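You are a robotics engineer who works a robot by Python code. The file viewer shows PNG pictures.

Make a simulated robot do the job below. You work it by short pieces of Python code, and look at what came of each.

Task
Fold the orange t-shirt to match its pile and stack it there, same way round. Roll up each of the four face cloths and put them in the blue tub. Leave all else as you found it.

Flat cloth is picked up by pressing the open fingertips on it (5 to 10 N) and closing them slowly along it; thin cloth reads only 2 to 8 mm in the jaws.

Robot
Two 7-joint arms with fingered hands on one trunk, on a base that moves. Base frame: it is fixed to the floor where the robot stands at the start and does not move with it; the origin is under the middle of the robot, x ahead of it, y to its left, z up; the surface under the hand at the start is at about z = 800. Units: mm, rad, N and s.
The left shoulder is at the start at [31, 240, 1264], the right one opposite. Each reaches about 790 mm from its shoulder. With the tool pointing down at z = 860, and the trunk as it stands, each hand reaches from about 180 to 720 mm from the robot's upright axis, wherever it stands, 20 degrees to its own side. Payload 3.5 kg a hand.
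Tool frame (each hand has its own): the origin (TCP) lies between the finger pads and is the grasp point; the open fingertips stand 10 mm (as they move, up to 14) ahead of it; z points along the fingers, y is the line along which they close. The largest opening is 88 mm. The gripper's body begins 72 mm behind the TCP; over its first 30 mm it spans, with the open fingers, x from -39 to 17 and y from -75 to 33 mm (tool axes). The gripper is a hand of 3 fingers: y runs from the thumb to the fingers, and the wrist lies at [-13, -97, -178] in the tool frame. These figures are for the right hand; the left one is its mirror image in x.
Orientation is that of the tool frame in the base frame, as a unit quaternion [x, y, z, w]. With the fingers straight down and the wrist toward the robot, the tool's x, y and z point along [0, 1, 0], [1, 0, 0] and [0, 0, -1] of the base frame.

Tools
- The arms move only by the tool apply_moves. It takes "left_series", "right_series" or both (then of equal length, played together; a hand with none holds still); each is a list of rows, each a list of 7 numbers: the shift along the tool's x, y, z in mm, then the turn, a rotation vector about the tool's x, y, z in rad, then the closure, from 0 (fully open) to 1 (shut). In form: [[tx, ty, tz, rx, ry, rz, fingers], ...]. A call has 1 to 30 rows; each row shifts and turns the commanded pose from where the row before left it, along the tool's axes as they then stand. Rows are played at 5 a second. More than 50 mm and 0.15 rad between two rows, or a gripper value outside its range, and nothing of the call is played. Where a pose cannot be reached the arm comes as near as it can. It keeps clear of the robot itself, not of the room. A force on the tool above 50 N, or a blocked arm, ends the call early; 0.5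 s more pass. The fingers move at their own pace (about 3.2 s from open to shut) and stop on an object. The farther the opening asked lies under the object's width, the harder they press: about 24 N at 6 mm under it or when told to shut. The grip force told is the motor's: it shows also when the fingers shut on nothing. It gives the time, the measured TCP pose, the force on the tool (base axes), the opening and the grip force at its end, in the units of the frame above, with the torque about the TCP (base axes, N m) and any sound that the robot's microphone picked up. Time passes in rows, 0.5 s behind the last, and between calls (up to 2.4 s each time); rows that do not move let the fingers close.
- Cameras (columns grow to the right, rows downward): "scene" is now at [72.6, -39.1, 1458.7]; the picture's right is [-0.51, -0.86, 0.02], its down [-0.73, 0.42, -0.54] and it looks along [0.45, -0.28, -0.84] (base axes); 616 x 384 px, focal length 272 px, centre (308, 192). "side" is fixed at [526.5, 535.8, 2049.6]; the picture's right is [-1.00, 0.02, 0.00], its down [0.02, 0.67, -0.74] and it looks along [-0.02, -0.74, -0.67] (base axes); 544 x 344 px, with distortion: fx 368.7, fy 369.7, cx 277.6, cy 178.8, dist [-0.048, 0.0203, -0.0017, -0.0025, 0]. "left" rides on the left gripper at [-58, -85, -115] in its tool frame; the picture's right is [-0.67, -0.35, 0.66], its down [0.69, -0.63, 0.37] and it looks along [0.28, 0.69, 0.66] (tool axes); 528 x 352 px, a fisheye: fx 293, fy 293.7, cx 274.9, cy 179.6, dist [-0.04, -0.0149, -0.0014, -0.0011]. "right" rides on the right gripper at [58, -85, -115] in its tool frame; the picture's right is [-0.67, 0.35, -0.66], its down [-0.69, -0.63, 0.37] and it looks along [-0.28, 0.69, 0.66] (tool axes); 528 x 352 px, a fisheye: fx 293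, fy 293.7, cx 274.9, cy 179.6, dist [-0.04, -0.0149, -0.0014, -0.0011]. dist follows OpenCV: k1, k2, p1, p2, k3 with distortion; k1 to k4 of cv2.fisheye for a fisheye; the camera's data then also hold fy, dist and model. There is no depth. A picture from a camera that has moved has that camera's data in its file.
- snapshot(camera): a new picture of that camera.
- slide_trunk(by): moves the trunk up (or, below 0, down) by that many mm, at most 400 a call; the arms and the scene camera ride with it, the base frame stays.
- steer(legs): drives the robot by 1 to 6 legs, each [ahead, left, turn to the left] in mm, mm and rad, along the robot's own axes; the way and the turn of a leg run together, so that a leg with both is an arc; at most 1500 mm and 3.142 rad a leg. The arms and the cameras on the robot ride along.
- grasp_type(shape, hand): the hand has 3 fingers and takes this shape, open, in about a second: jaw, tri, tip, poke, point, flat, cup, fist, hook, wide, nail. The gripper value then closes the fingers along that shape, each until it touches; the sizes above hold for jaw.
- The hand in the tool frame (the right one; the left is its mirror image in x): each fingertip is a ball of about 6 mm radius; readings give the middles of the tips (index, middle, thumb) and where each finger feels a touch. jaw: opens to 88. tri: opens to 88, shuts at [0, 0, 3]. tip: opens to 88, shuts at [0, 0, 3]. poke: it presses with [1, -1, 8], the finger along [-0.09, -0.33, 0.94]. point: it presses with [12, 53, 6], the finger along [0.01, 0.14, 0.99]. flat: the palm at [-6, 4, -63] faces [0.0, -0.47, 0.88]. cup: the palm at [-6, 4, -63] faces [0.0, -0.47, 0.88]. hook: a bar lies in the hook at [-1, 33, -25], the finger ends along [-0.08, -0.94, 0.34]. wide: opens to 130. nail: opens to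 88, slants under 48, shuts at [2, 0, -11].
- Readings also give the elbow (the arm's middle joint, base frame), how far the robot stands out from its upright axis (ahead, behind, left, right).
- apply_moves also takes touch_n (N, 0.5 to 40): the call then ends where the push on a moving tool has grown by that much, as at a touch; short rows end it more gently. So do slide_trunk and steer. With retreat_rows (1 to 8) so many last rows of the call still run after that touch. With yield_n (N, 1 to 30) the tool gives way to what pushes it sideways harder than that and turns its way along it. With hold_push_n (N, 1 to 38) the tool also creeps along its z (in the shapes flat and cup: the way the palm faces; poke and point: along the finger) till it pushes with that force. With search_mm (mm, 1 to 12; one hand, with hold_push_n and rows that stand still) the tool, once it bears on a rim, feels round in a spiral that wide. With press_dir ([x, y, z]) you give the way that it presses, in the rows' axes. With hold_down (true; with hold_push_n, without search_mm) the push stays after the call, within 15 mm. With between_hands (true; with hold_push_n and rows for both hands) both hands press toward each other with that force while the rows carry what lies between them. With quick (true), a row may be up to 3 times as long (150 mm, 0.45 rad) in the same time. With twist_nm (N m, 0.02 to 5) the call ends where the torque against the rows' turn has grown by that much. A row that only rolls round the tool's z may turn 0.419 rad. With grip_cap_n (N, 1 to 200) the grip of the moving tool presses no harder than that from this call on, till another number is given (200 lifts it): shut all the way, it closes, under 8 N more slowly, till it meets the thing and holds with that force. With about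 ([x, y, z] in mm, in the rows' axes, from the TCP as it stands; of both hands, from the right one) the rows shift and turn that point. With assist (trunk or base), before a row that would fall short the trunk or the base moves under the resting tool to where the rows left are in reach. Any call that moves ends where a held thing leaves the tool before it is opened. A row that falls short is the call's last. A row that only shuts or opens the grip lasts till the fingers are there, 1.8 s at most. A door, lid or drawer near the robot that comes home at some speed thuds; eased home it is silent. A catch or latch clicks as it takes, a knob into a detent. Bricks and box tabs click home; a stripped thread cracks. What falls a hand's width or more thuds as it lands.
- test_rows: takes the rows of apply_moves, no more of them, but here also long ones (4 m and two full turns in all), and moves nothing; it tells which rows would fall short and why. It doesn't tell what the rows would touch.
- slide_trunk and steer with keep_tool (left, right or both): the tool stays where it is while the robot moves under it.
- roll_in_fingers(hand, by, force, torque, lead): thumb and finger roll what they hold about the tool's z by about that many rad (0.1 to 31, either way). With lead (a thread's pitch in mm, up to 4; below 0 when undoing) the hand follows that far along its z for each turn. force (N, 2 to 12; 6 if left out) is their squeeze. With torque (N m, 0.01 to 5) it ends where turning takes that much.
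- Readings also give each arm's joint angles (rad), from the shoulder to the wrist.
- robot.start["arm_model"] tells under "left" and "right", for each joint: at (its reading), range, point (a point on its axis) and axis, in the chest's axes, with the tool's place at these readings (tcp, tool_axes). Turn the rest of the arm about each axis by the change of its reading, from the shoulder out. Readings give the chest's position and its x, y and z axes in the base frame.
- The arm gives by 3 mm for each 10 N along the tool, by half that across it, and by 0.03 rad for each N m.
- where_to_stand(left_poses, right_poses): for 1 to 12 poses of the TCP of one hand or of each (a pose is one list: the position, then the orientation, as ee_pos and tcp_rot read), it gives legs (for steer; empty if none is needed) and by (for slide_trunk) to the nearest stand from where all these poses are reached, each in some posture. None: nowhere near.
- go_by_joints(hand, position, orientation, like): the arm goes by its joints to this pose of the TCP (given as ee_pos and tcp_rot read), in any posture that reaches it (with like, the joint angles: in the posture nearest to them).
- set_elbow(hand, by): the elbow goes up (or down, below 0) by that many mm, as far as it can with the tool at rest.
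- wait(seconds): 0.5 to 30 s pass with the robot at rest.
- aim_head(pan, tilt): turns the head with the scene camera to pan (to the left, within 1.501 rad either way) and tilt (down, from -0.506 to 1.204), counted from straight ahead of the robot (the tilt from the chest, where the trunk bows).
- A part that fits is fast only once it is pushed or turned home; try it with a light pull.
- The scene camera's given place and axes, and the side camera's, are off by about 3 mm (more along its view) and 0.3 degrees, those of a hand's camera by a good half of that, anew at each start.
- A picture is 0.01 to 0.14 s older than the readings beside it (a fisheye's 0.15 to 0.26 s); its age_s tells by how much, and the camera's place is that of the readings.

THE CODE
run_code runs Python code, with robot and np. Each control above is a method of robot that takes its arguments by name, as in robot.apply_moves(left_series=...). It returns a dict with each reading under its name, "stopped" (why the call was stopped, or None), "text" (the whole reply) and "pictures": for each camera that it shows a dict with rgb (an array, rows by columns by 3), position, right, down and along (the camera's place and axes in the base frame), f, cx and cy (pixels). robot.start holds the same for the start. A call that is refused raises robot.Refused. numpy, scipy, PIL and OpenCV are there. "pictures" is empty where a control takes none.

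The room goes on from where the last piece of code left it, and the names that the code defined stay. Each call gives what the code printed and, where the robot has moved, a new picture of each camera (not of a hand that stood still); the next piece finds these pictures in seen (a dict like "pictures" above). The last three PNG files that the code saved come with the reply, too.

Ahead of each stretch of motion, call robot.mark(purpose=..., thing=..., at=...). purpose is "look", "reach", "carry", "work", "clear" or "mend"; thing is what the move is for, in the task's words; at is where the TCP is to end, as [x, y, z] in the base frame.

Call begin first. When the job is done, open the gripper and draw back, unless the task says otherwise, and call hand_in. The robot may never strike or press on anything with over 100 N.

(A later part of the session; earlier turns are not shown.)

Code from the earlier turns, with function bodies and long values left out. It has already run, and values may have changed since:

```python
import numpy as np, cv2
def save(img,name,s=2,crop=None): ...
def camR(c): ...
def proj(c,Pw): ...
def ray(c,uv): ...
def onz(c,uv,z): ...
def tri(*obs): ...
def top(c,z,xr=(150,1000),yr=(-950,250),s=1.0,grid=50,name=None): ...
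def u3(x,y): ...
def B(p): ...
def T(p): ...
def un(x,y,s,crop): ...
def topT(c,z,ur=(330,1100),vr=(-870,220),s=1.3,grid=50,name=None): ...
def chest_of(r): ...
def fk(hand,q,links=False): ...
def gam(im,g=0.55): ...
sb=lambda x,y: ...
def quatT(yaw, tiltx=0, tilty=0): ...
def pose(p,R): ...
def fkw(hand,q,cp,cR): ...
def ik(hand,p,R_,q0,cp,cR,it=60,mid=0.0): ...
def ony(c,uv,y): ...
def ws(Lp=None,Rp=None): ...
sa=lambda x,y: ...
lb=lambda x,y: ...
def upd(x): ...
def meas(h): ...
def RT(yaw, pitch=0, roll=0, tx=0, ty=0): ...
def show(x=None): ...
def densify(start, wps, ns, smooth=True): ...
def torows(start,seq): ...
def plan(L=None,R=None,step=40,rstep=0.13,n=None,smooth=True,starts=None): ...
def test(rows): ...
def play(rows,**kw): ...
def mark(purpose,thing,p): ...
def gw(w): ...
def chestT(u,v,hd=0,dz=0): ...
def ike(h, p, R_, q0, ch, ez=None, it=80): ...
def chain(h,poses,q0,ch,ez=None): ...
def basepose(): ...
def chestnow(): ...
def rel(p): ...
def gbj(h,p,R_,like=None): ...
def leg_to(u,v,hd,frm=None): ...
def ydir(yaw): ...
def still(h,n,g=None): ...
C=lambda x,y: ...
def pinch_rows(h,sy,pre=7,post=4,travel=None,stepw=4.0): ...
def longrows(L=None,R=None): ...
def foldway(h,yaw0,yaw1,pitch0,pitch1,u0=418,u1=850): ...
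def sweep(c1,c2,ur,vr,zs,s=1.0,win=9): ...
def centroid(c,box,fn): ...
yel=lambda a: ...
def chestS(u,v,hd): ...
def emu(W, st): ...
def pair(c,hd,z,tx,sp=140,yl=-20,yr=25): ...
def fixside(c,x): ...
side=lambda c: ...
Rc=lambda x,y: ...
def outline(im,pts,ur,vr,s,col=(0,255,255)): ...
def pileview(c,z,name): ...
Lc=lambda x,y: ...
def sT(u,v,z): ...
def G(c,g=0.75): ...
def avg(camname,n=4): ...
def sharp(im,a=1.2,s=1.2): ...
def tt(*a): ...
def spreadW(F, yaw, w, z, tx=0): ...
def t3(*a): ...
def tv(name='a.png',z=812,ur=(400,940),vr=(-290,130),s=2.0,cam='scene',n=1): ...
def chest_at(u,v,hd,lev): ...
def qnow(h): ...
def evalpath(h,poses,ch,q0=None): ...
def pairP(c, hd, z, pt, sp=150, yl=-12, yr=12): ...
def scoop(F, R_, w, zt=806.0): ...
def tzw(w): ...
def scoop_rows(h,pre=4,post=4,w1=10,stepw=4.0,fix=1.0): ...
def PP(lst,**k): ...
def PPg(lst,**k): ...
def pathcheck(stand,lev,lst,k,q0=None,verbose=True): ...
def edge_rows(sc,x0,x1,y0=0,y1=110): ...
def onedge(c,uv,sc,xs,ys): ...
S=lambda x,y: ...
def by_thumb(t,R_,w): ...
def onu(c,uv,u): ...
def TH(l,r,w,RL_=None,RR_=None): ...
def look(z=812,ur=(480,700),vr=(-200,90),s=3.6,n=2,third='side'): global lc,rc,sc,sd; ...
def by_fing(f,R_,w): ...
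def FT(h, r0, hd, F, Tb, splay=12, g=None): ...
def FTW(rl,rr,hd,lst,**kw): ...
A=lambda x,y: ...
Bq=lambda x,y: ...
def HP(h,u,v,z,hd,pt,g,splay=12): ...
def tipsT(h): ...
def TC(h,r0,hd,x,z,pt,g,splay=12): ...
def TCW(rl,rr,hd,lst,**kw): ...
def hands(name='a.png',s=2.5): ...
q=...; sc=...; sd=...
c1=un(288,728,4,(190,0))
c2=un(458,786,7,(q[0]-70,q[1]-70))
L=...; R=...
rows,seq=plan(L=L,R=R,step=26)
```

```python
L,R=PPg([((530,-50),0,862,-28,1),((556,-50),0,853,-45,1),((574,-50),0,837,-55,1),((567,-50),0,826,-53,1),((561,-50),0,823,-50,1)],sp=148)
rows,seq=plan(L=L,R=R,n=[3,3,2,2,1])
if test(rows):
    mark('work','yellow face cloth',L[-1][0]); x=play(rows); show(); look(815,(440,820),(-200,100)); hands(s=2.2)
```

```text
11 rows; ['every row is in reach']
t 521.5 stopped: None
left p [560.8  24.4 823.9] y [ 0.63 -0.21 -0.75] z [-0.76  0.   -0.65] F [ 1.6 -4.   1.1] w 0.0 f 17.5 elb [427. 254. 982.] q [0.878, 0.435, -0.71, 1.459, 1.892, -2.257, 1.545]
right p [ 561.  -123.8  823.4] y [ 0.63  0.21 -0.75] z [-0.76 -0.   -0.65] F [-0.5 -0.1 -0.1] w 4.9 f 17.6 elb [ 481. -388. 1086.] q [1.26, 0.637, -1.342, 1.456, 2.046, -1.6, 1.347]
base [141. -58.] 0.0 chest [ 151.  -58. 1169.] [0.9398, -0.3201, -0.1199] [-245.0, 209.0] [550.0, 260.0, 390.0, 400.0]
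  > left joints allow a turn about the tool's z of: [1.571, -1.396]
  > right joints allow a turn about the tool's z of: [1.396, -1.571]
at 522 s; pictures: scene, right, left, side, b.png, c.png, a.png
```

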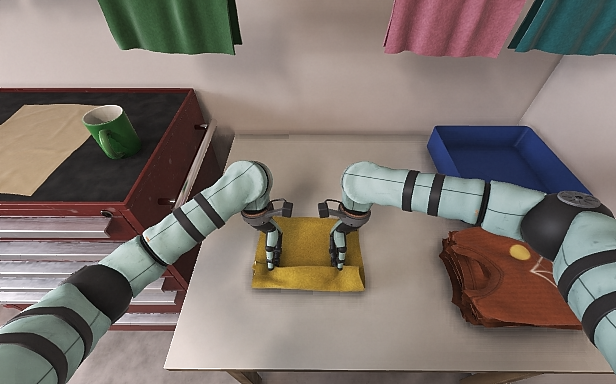

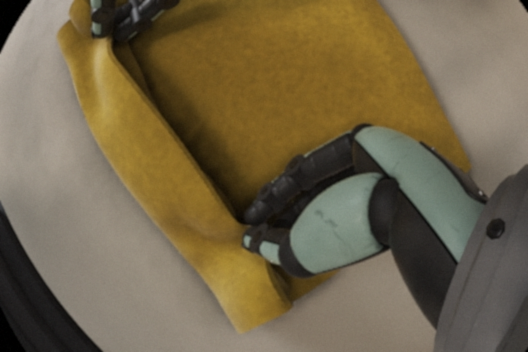

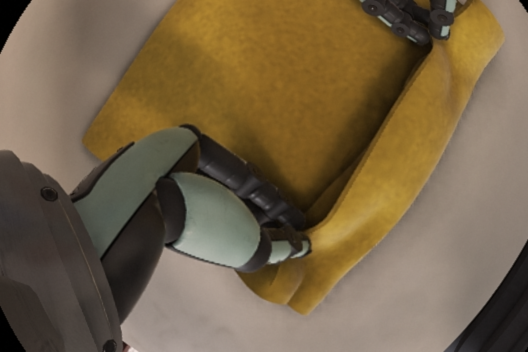

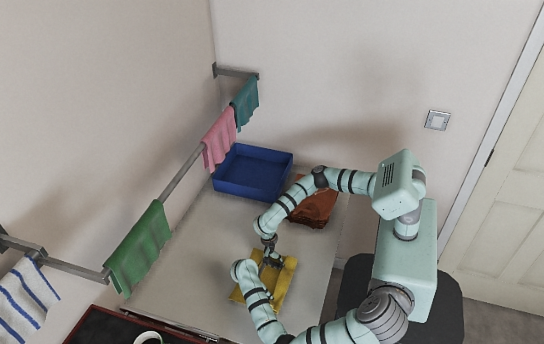

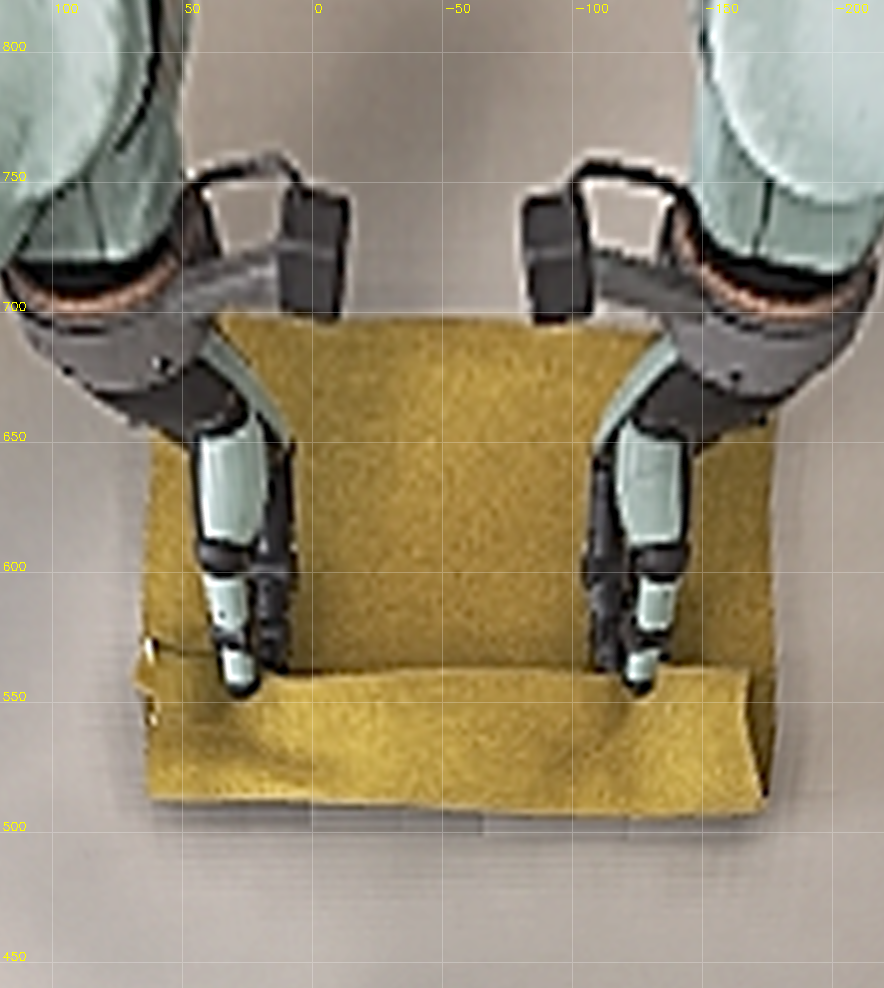

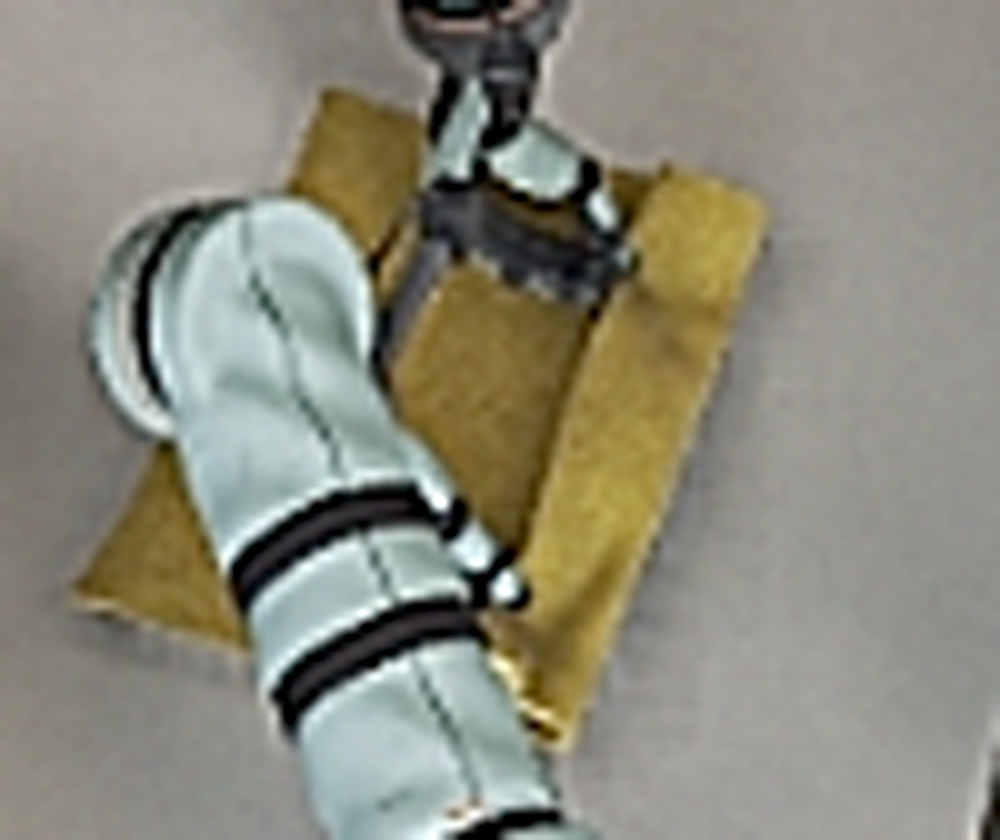

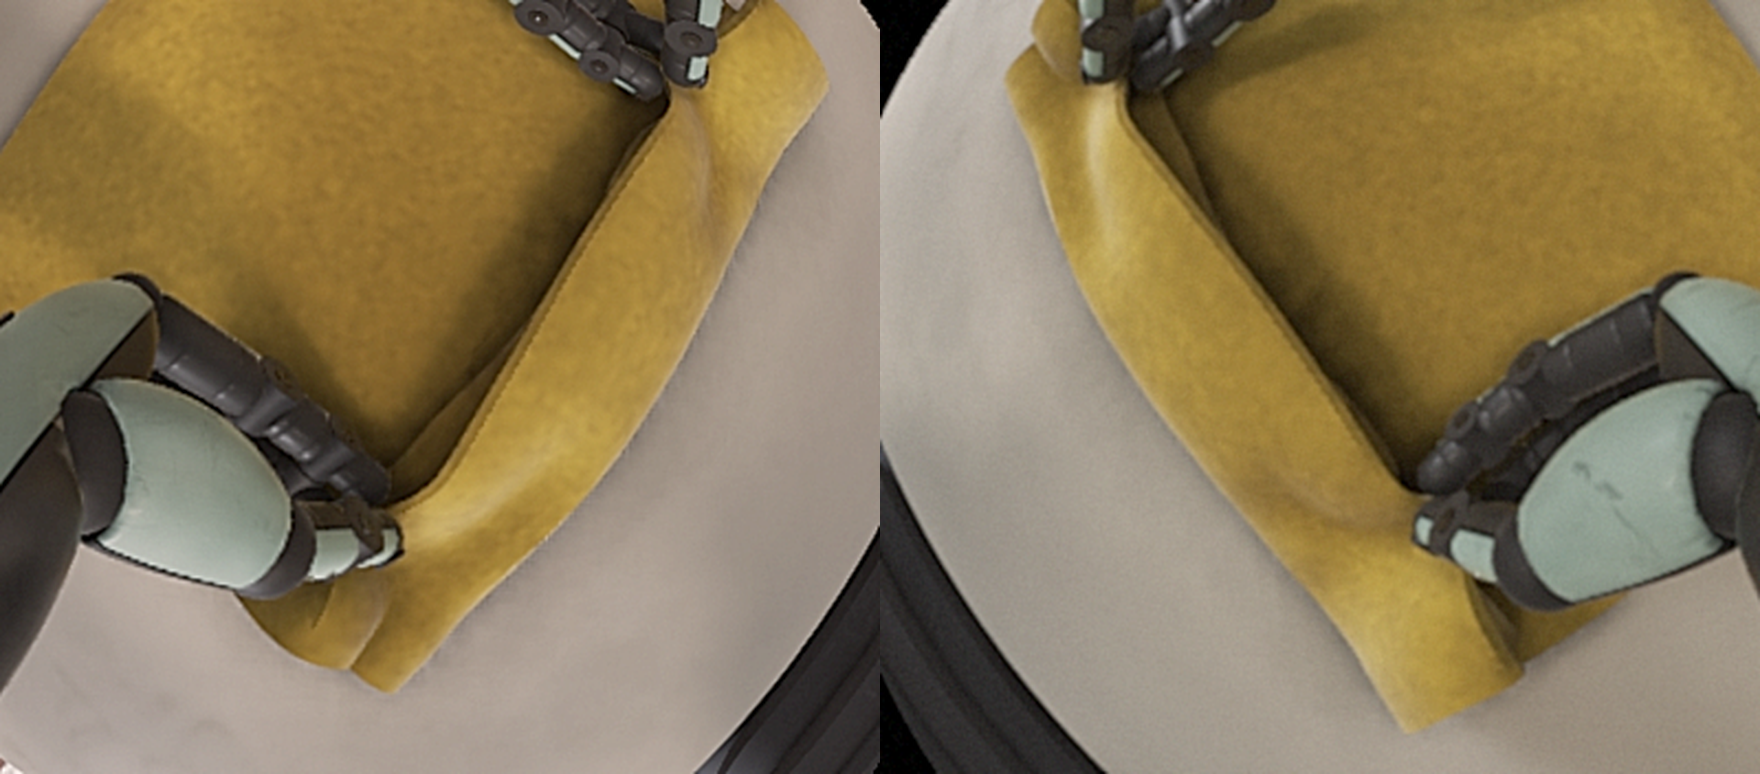

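```python
L,R=PPg([((553,-50),0,838,-44,1),((532,-50),0,850,-30,1),((505,-50),0,848,-14,1),((484,-50),0,837,-2,1)],sp=148)
rows,seq=plan(L=L,R=R,n=[2,2,2,2])
if test(rows):
    mark('mend','yellow face cloth',L[-1][0]); x=play(rows); show(); look(815,(440,820),(-200,100)); hands(s=2.2)
```

```text
9 rows; ['every row is in reach']
t 523.9 stopped: None
left p [484.6  23.5 837.1] y [ 0.98 -0.21 -0.04] z [-0.04 -0.   -1.  ] F [ 0.4 -1.2  1. ] w 0.0 f 18.2 elb [317. 315. 924.] q [0.469, 0.576, -0.897, 2.354, 0.84, -2.061, 1.684]
right p [ 484.3 -123.6  836.6] y [ 0.98  0.21 -0.04] z [-0.04  0.   -1.  ] F [-2.1 -0.4  0.4] w 4.3 f 17.9 elb [ 453. -435. 1067.] q [1.14, 0.773, -1.534, 2.347, 0.958, -1.831, 2.278]
base [141. -58.] 0.0 chest [ 150.  -58. 1169.] [0.9398, -0.3201, -0.1193] [-245.0, 209.0] [390.0, 260.0, 440.0, 440.0]
  > left joints allow a turn about the tool's z of: [5.585, -0.873]
  > right joints allow a turn about the tool's z of: [0.349, -3.316]
at 524 s; pictures: scene, right, left, side, b.png, c.png, a.png
```

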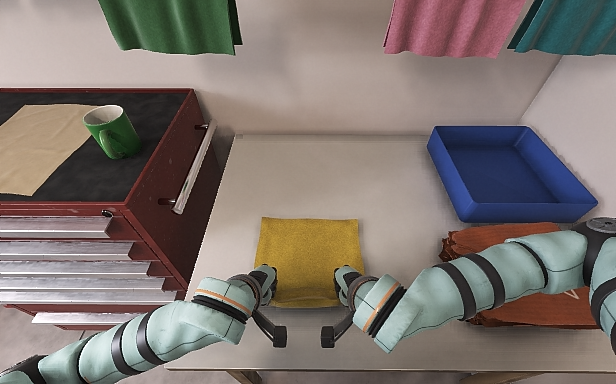

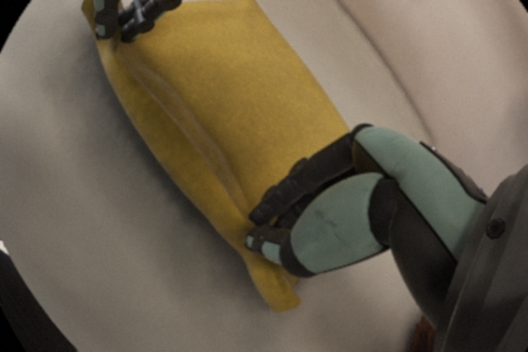

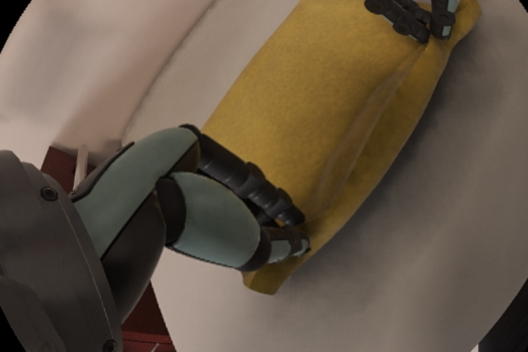

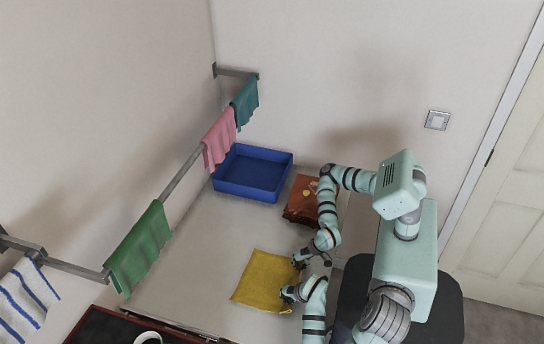

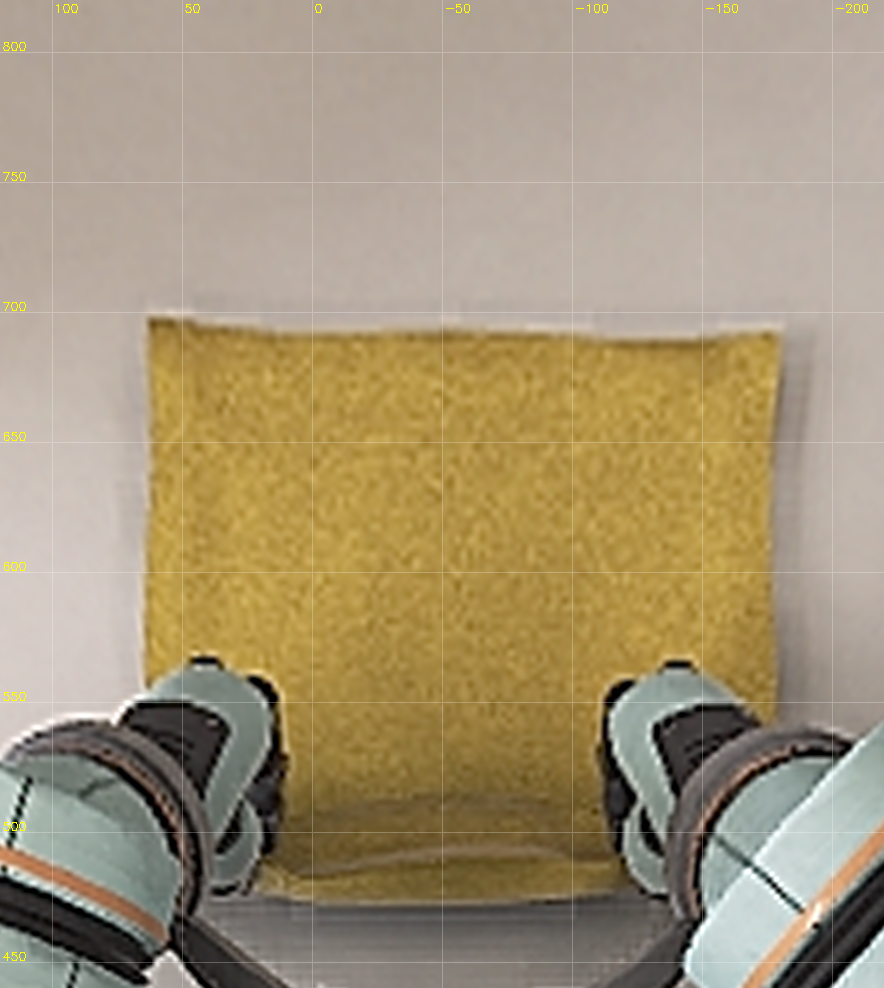

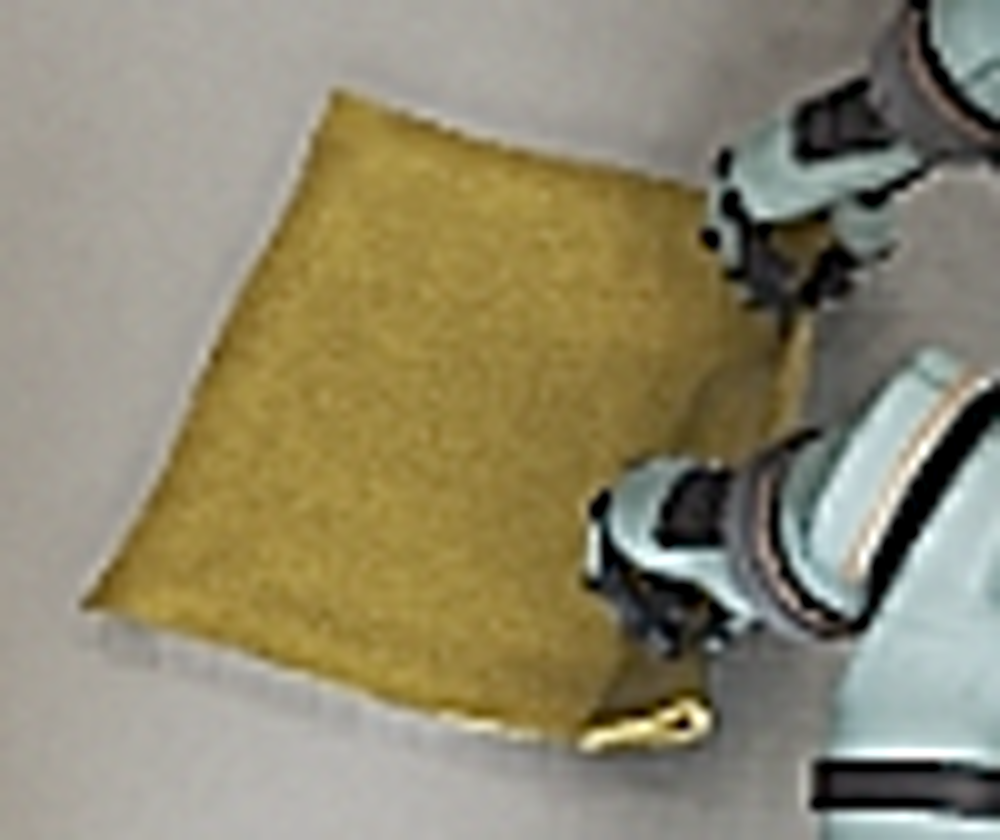

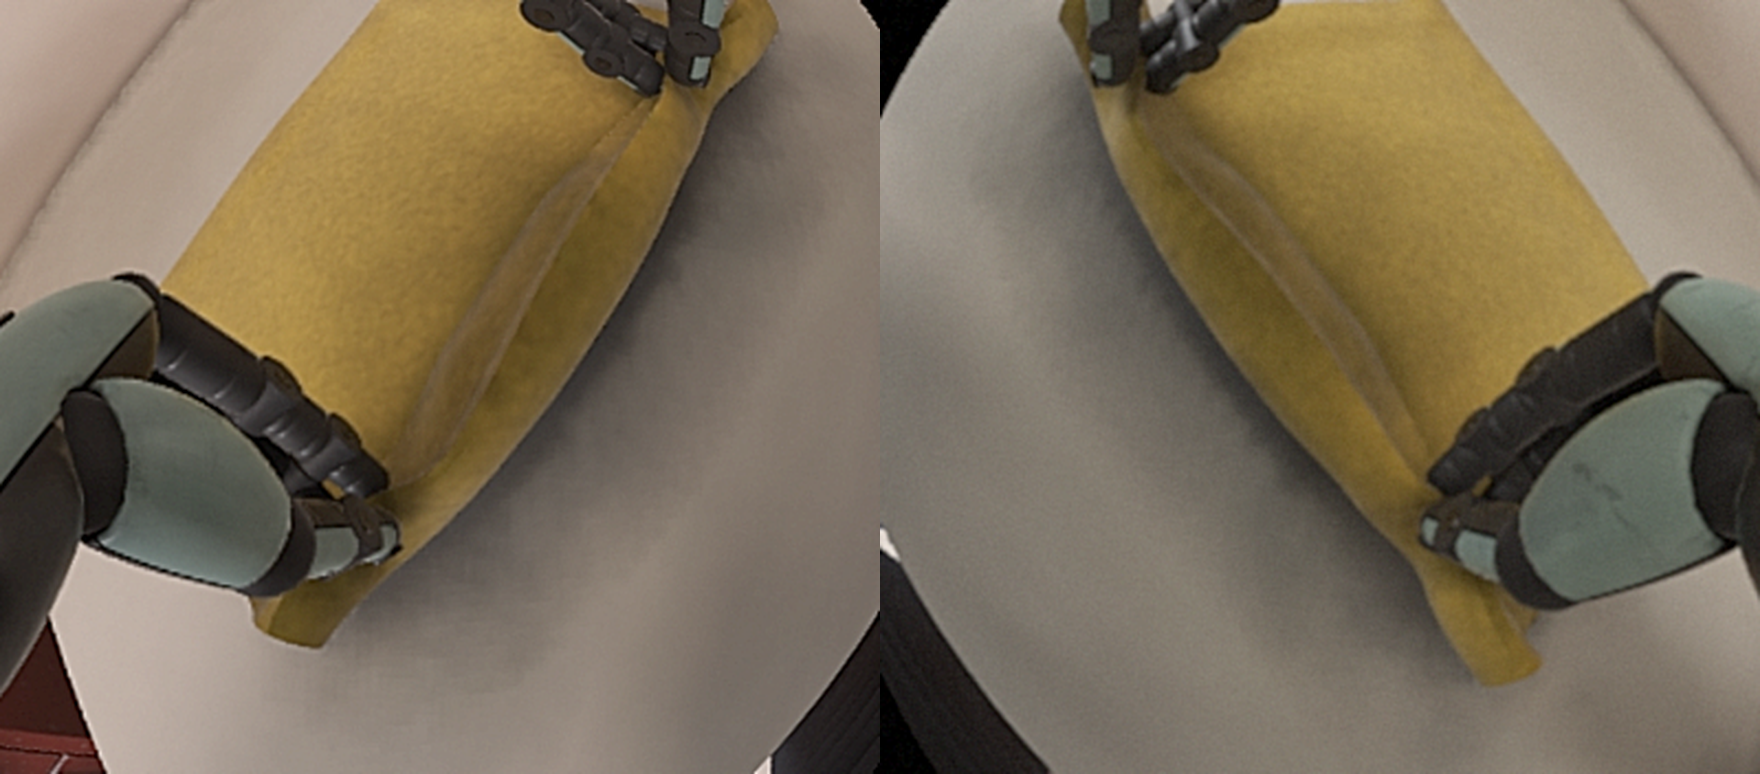

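```python
L,R=PPg([((496,-50),0,842,4,1),((511,-50),0,844,2,1),((527,-50),0,840,-16,1),((541,-50),0,831,-36,1),((547,-50),0,824,-48,1)],sp=148)
rows,seq=plan(L=L,R=R,n=[2,2,2,2,2])
if test(rows):
    mark('work','yellow face cloth',L[-1][0]); x=play(rows); show(); look(815,(440,820),(-200,100)); hands(s=2.2)
```

```text
12 rows; ['every row is in reach']
t 527.3 stopped: None
left p [547.4  24.3 823.8] y [ 0.66 -0.21 -0.72] z [-0.74 -0.   -0.67] F [-0.7 -3.1  1.1] w 0.0 f 18.3 elb [421. 267. 982.] q [0.857, 0.478, -0.749, 1.562, 1.869, -2.208, 1.574]
right p [ 547.1 -124.   825. ] y [ 0.66  0.21 -0.72] z [-0.74  0.   -0.67] F [-1.2 -0.5 -0.5] w 3.5 f 18.5 elb [ 482. -398. 1100.] q [1.295, 0.688, -1.415, 1.569, 2.0, -1.497, 1.388]
base [141. -58.] 0.0 chest [ 151.  -58. 1169.] [0.9398, -0.3201, -0.1198] [-245.0, 209.0] [530.0, 260.0, 400.0, 410.0]
  > left joints allow a turn about the tool's z of: [1.745, -1.571]
  > right joints allow a turn about the tool's z of: [1.571, -1.745]
at 527 s; pictures: scene, right, left, side, b.png, c.png, a.png
```

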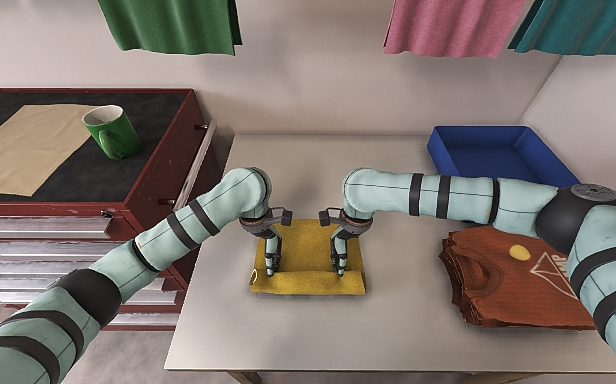

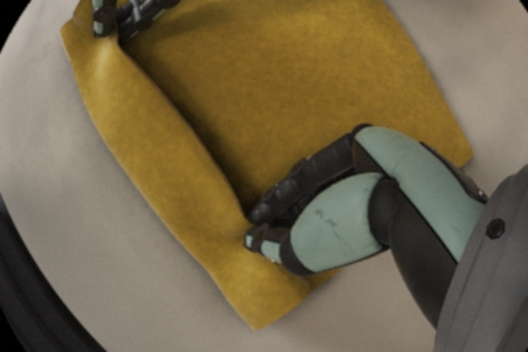

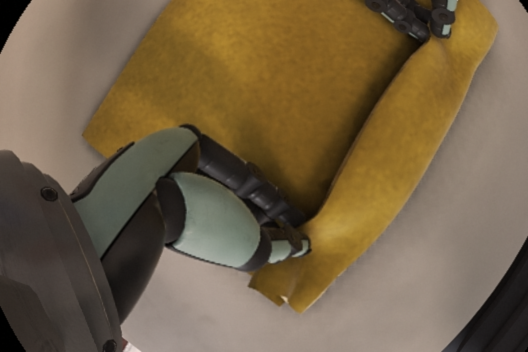

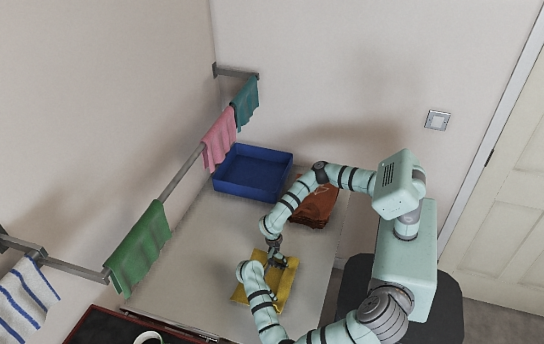

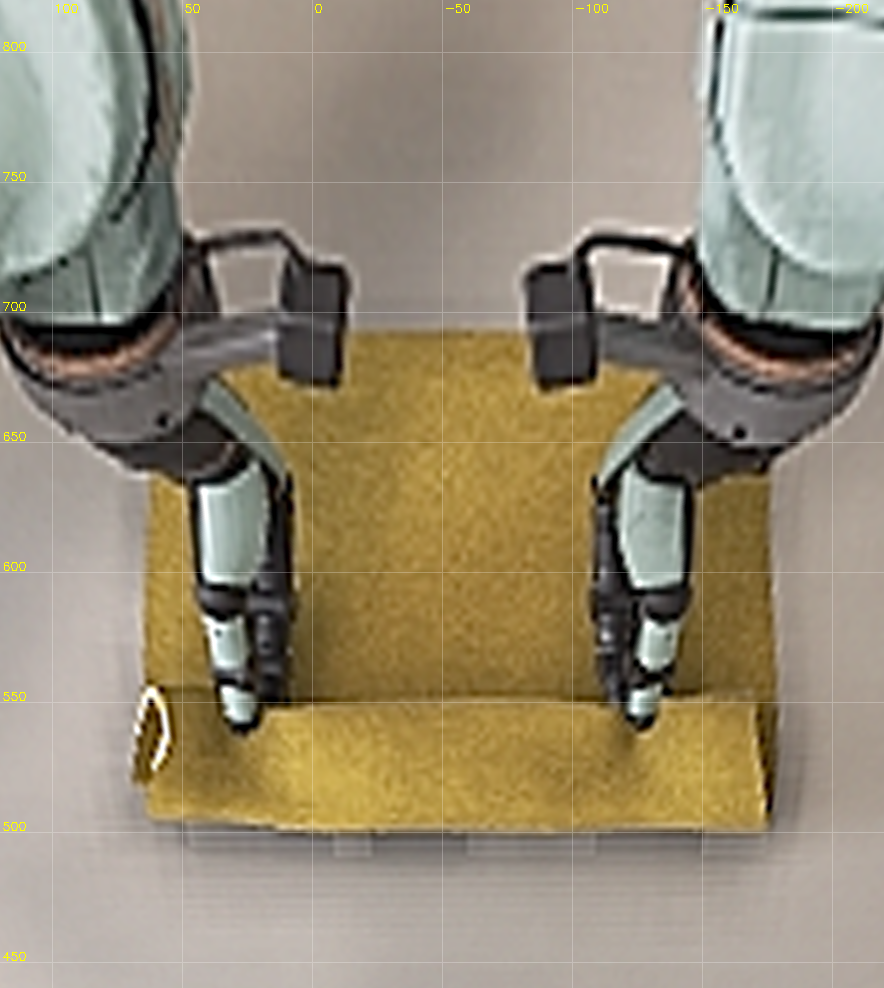

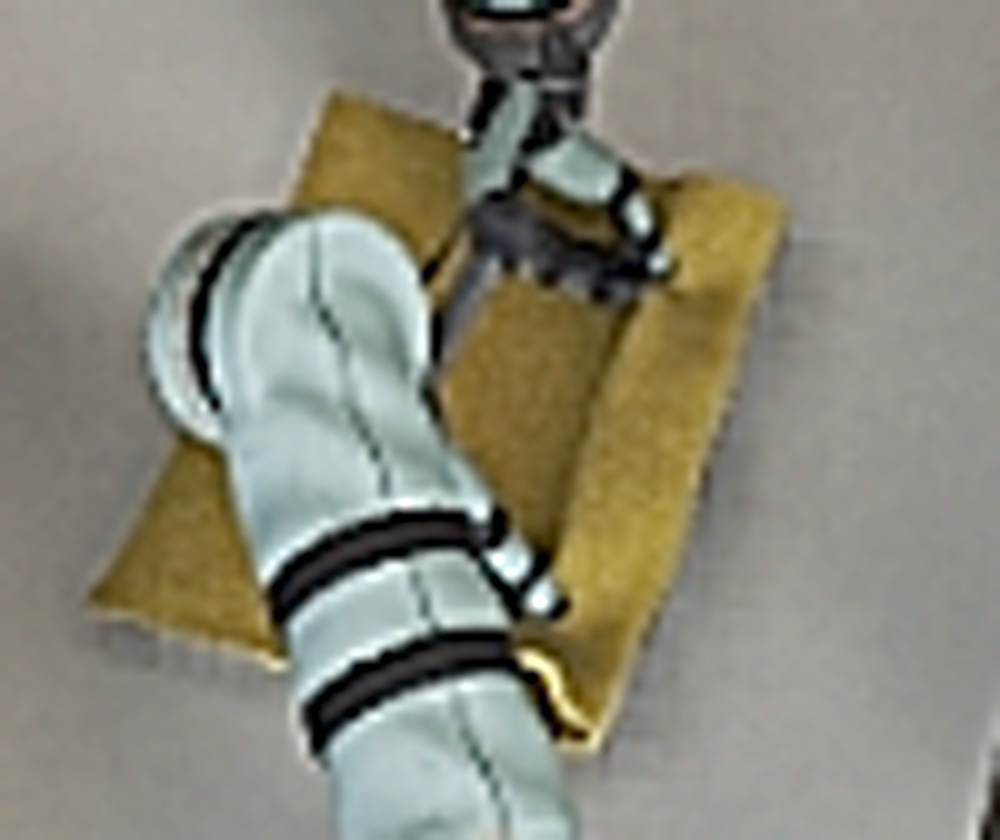

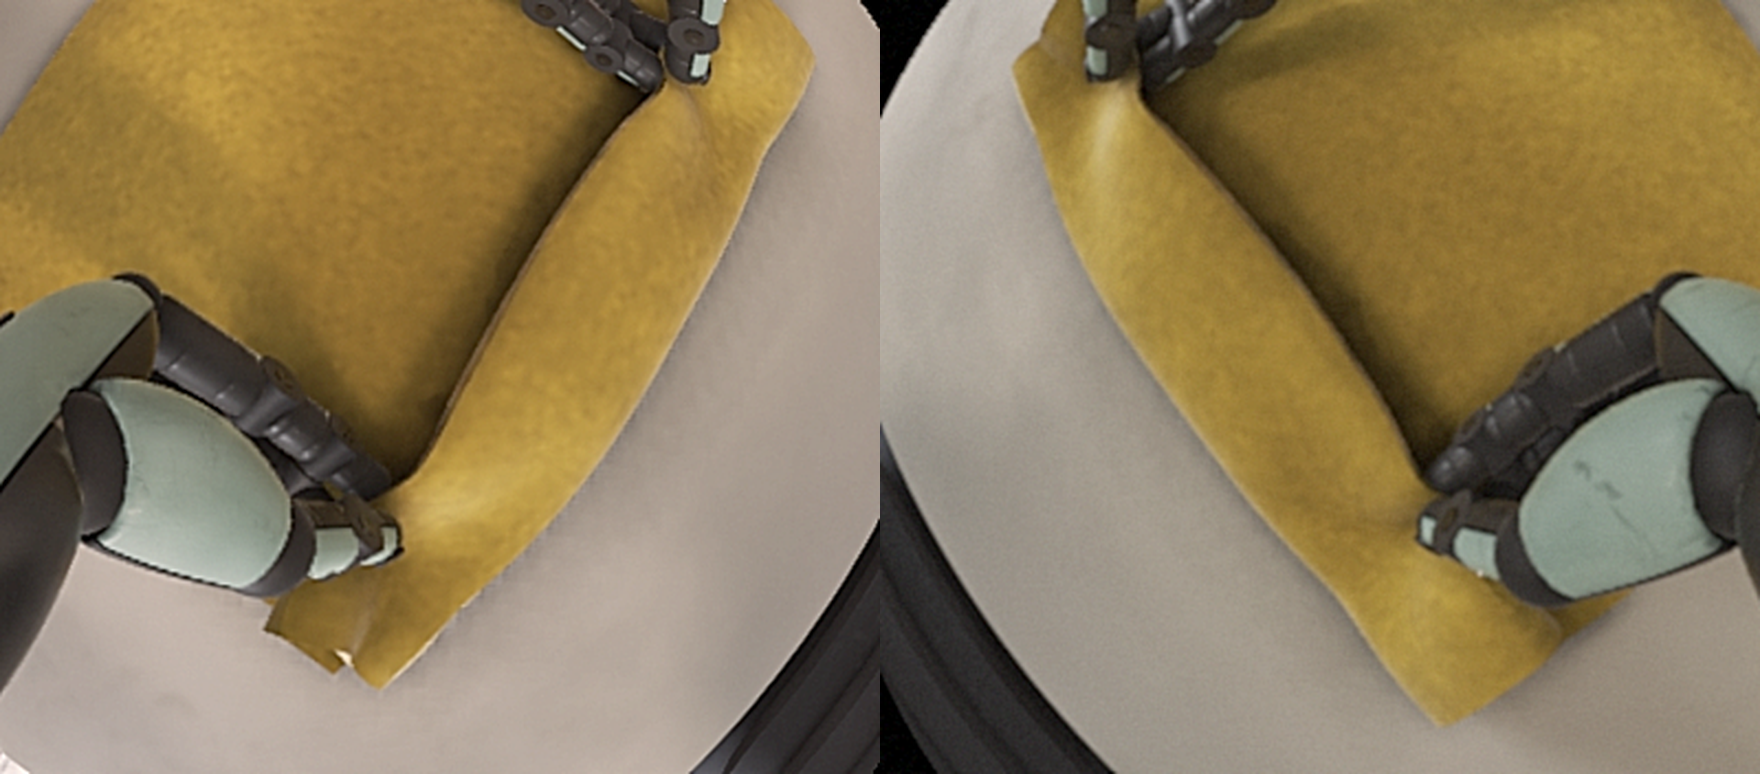

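```python
hd=0; rl=(503,24); rr=(501,-124)
L,R=FTW(rl,rr,hd,[((56,817),(37,826)),((72,820),(37,826)),((72,846),(34,846)),((34,846),(-16,834))])
rows,seq=plan(L=L,R=R,n=[3,3,2,3],smooth=False)
if test(rows):
    mark('reach','yellow face cloth',L[-1][0]); x=play(rows); show(); look(815,(440,720),(-200,100))
```

```text
12 rows; ['every row is in reach']
t 530.7 stopped: None
left p [510.3  23.8 843.5] y [ 0.95 -0.21  0.23] z [ 0.23  0.01 -0.97] F [-0.3  0.1  0.1] w 39.4 f 0.0 elb [300. 321. 919.] q [0.417, 0.59, -0.972, 2.351, 0.394, -1.85, 1.571]
right p [ 509.  -124.6  842.8] y [0.95 0.21 0.23] z [ 0.23  0.   -0.97] F [-1.8  0.9  0.4] w 39.4 f 0.0 elb [ 444. -433. 1046.] q [1.077, 0.744, -1.593, 2.346, 0.668, -1.979, 2.346]
base [141. -58.] 0.0 chest [ 150.  -58. 1169.] [0.9399, -0.3201, -0.1189] [-245.0, 209.0] [420.0, 260.0, 450.0, 440.0]
  > left joints allow a turn about the tool's z of: [6.283, -1.047]
  > right joints allow a turn about the tool's z of: [1.222, -3.316]
at 531 s; pictures: scene, right, left, side, a.png, b.png, c.png
```

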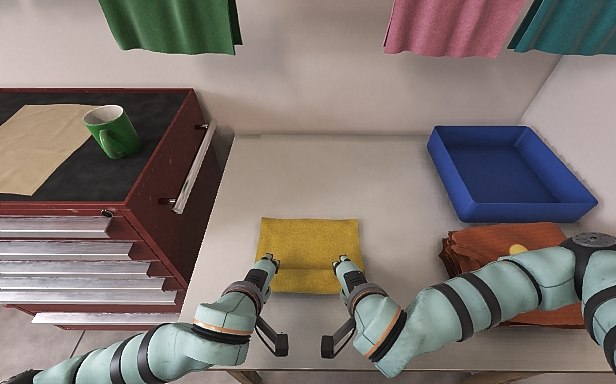

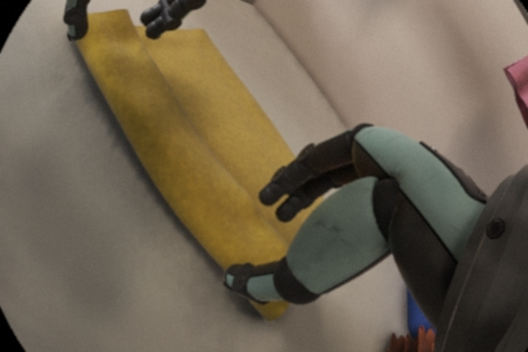

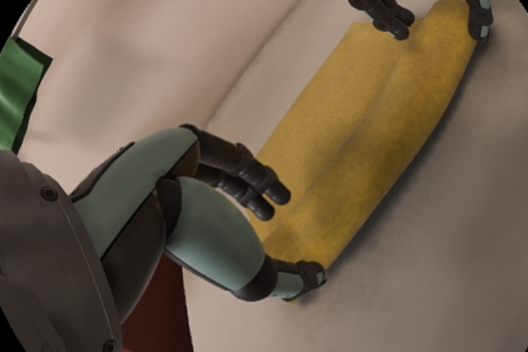

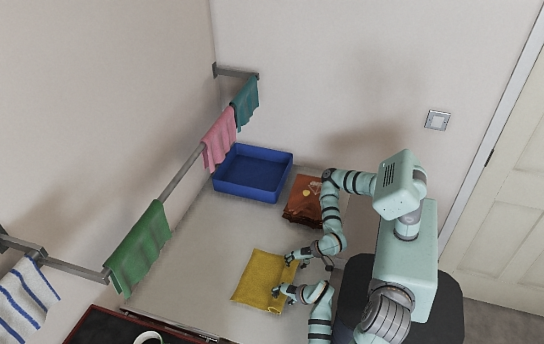

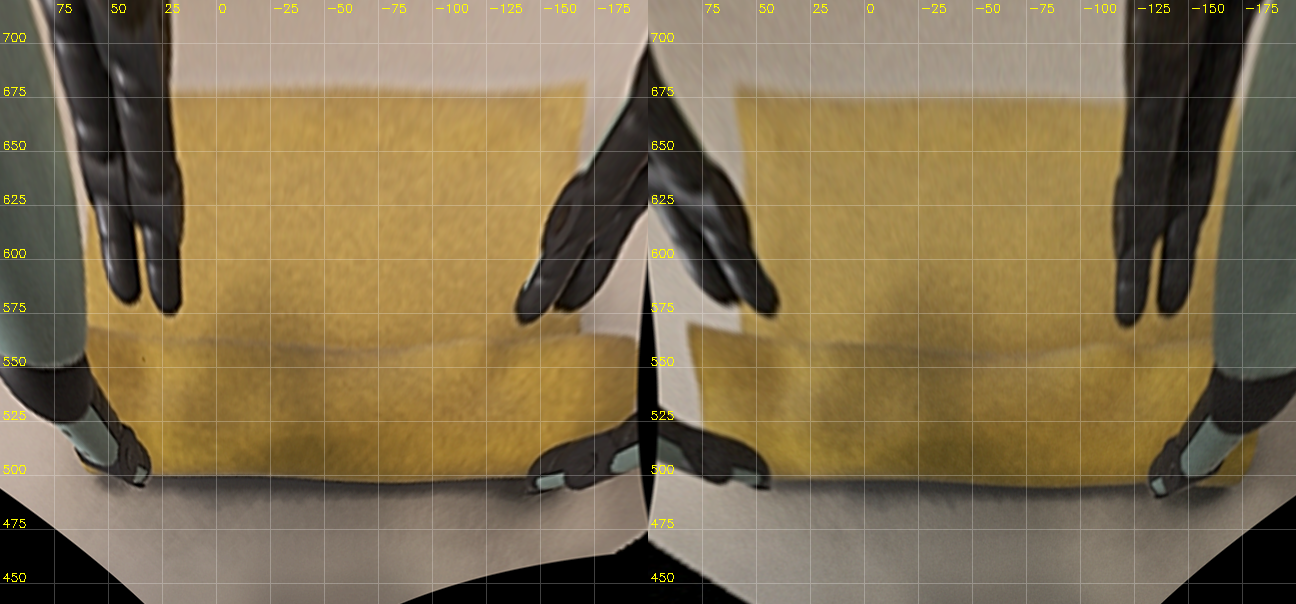

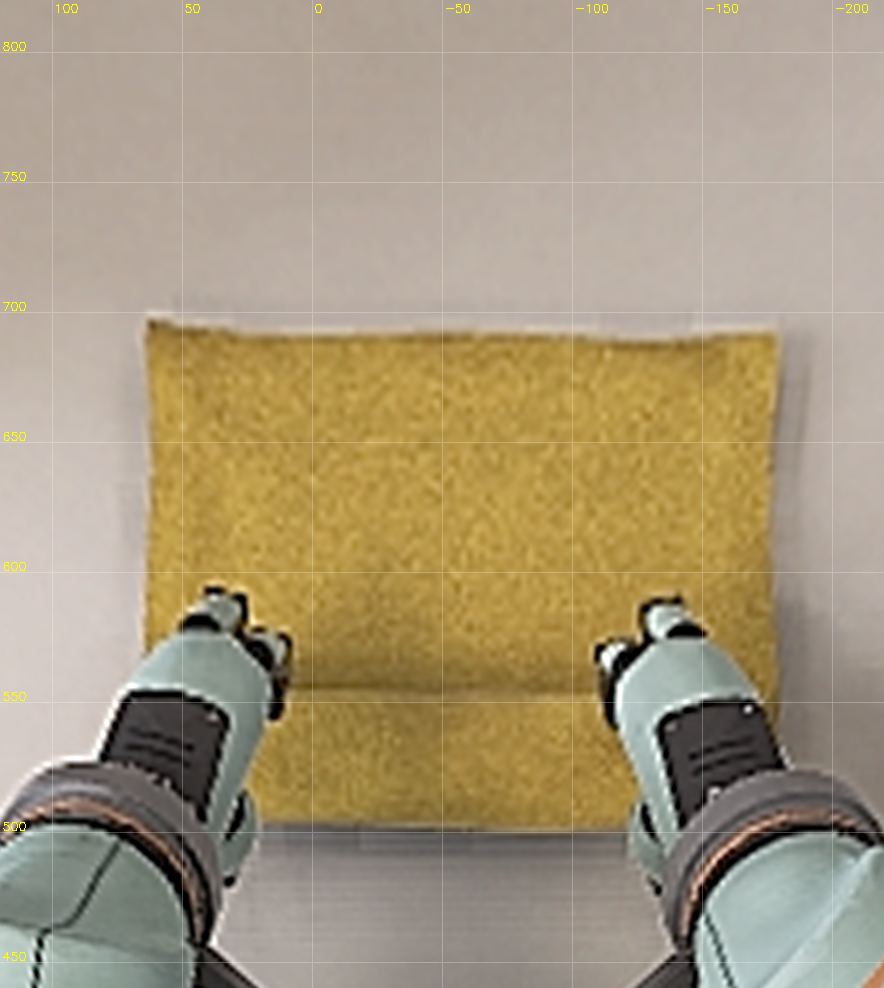

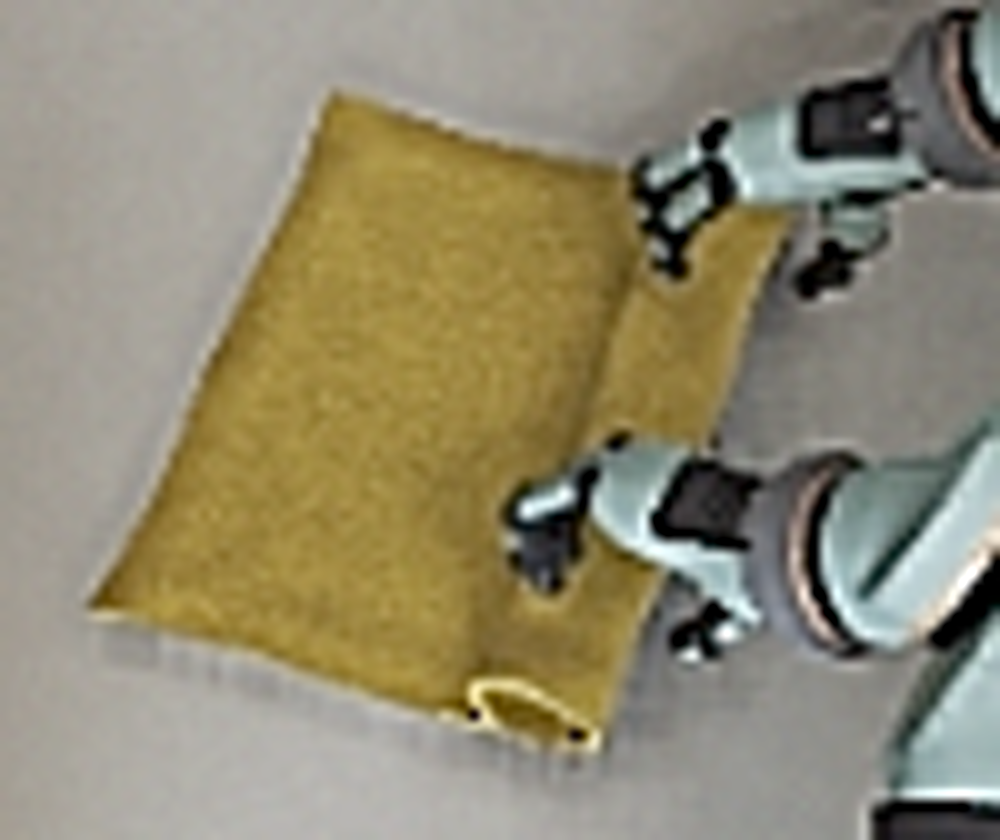

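```python
rl=(502,24); rr=(500,-124)
def scoop(rl,rr,hd,fx,fz,tz=806.5,t0=-16,hover=None):
    w=[((fx+2,fz+10),(t0,tz+8)),((fx,fz+1),(t0,tz)),((fx,fz),((t0+fx-23)/2,tz)),((fx,fz-.3),(fx-23,tz+.3)),((fx-2,fz-.5),(fx-20,tz+1),1.0)]
    L,R=FTW(rl,rr,hd,w); k=max(1,int(np.ceil((fx-23-t0)/2/5.5)))
    rows,seq=plan(L=L,R=R,n=[2,2,k,k,1],smooth=False)
    for h in rows: rows[h]+=[[0,0,0,0,0,0,1.0]]*3
    return rows,L,R
rows,L,R=scoop(rl,rr,hd,23,816)
if test(rows):
    mark('work','yellow face cloth',L[-1][0]); x=play(rows,grip_cap_n=16); show()
    L2,R2=TCW(rl,rr,hd,[(12,826,16,1),(14,840,12,1)])
    rows,seq=plan(L=L2,R=R2,n=[2,2]); x=play(rows); show(); look(815,(440,720),(-200,100)); hands(s=2.2)
```

```text
12 rows; ['every row is in reach']
t 533.6 stopped: None
left p [512.7  23.1 816.5] y [ 0.89 -0.2   0.4 ] z [ 0.41 -0.   -0.91] F [ 1.4 -2.1  5.8] w 0.0 f 9.7 elb [287. 334. 922.] q [0.391, 0.646, -1.138, 2.262, -0.009, -1.632, 1.658]
right p [ 509.6 -123.6  816.7] y [0.89 0.21 0.4 ] z [ 0.41 -0.   -0.91] F [-3.1  2.2  5.8] w 0.0 f 16.3 elb [ 431. -422. 1014.] q [0.991, 0.675, -1.717, 2.25, 0.38, -2.053, 2.417]
base [141. -58.] 0.0 chest [ 149.  -58. 1169.] [0.94, -0.3202, -0.1181] [-245.0, 209.0] [400.0, 260.0, 460.0, 440.0]
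  > left_mean force: [-0.42, -1.44, 3.18]
  > right_mean force: [-2.3, 2.86, 5.15]
  > left joints allow a turn about the tool's z of: [2.269, -1.222]
  > right joints allow a turn about the tool's z of: [1.396, -3.491]
t 535.2 stopped: None
left p [516.3  24.1 837.8] y [ 0.96 -0.21  0.2 ] z [ 0.2  -0.   -0.98] F [-0.5 -3.5 -1.9] w 0.0 f 15.9 elb [306. 322. 922.] q [0.436, 0.599, -0.956, 2.325, 0.443, -1.827, 1.571]
right p [ 515.6 -124.5  837.8] y [0.96 0.21 0.21] z [ 0.21  0.   -0.98] F [-1.3  2.2 -0.7] w 0.0 f 16.0 elb [ 449. -432. 1052.] q [1.103, 0.747, -1.602, 2.318, 0.682, -1.927, 2.332]
base [141. -58.] 0.0 chest [ 150.  -58. 1168.] [0.9398, -0.3201, -0.1197] [-245.0, 209.0] [410.0, 260.0, 450.0, 440.0]
  > left joints allow a turn about the tool's z of: [6.283, -1.047]
  > right joints allow a turn about the tool's z of: [1.222, -3.316]
at 535 s; pictures: scene, right, left, side, b.png, c.png, a.png
```

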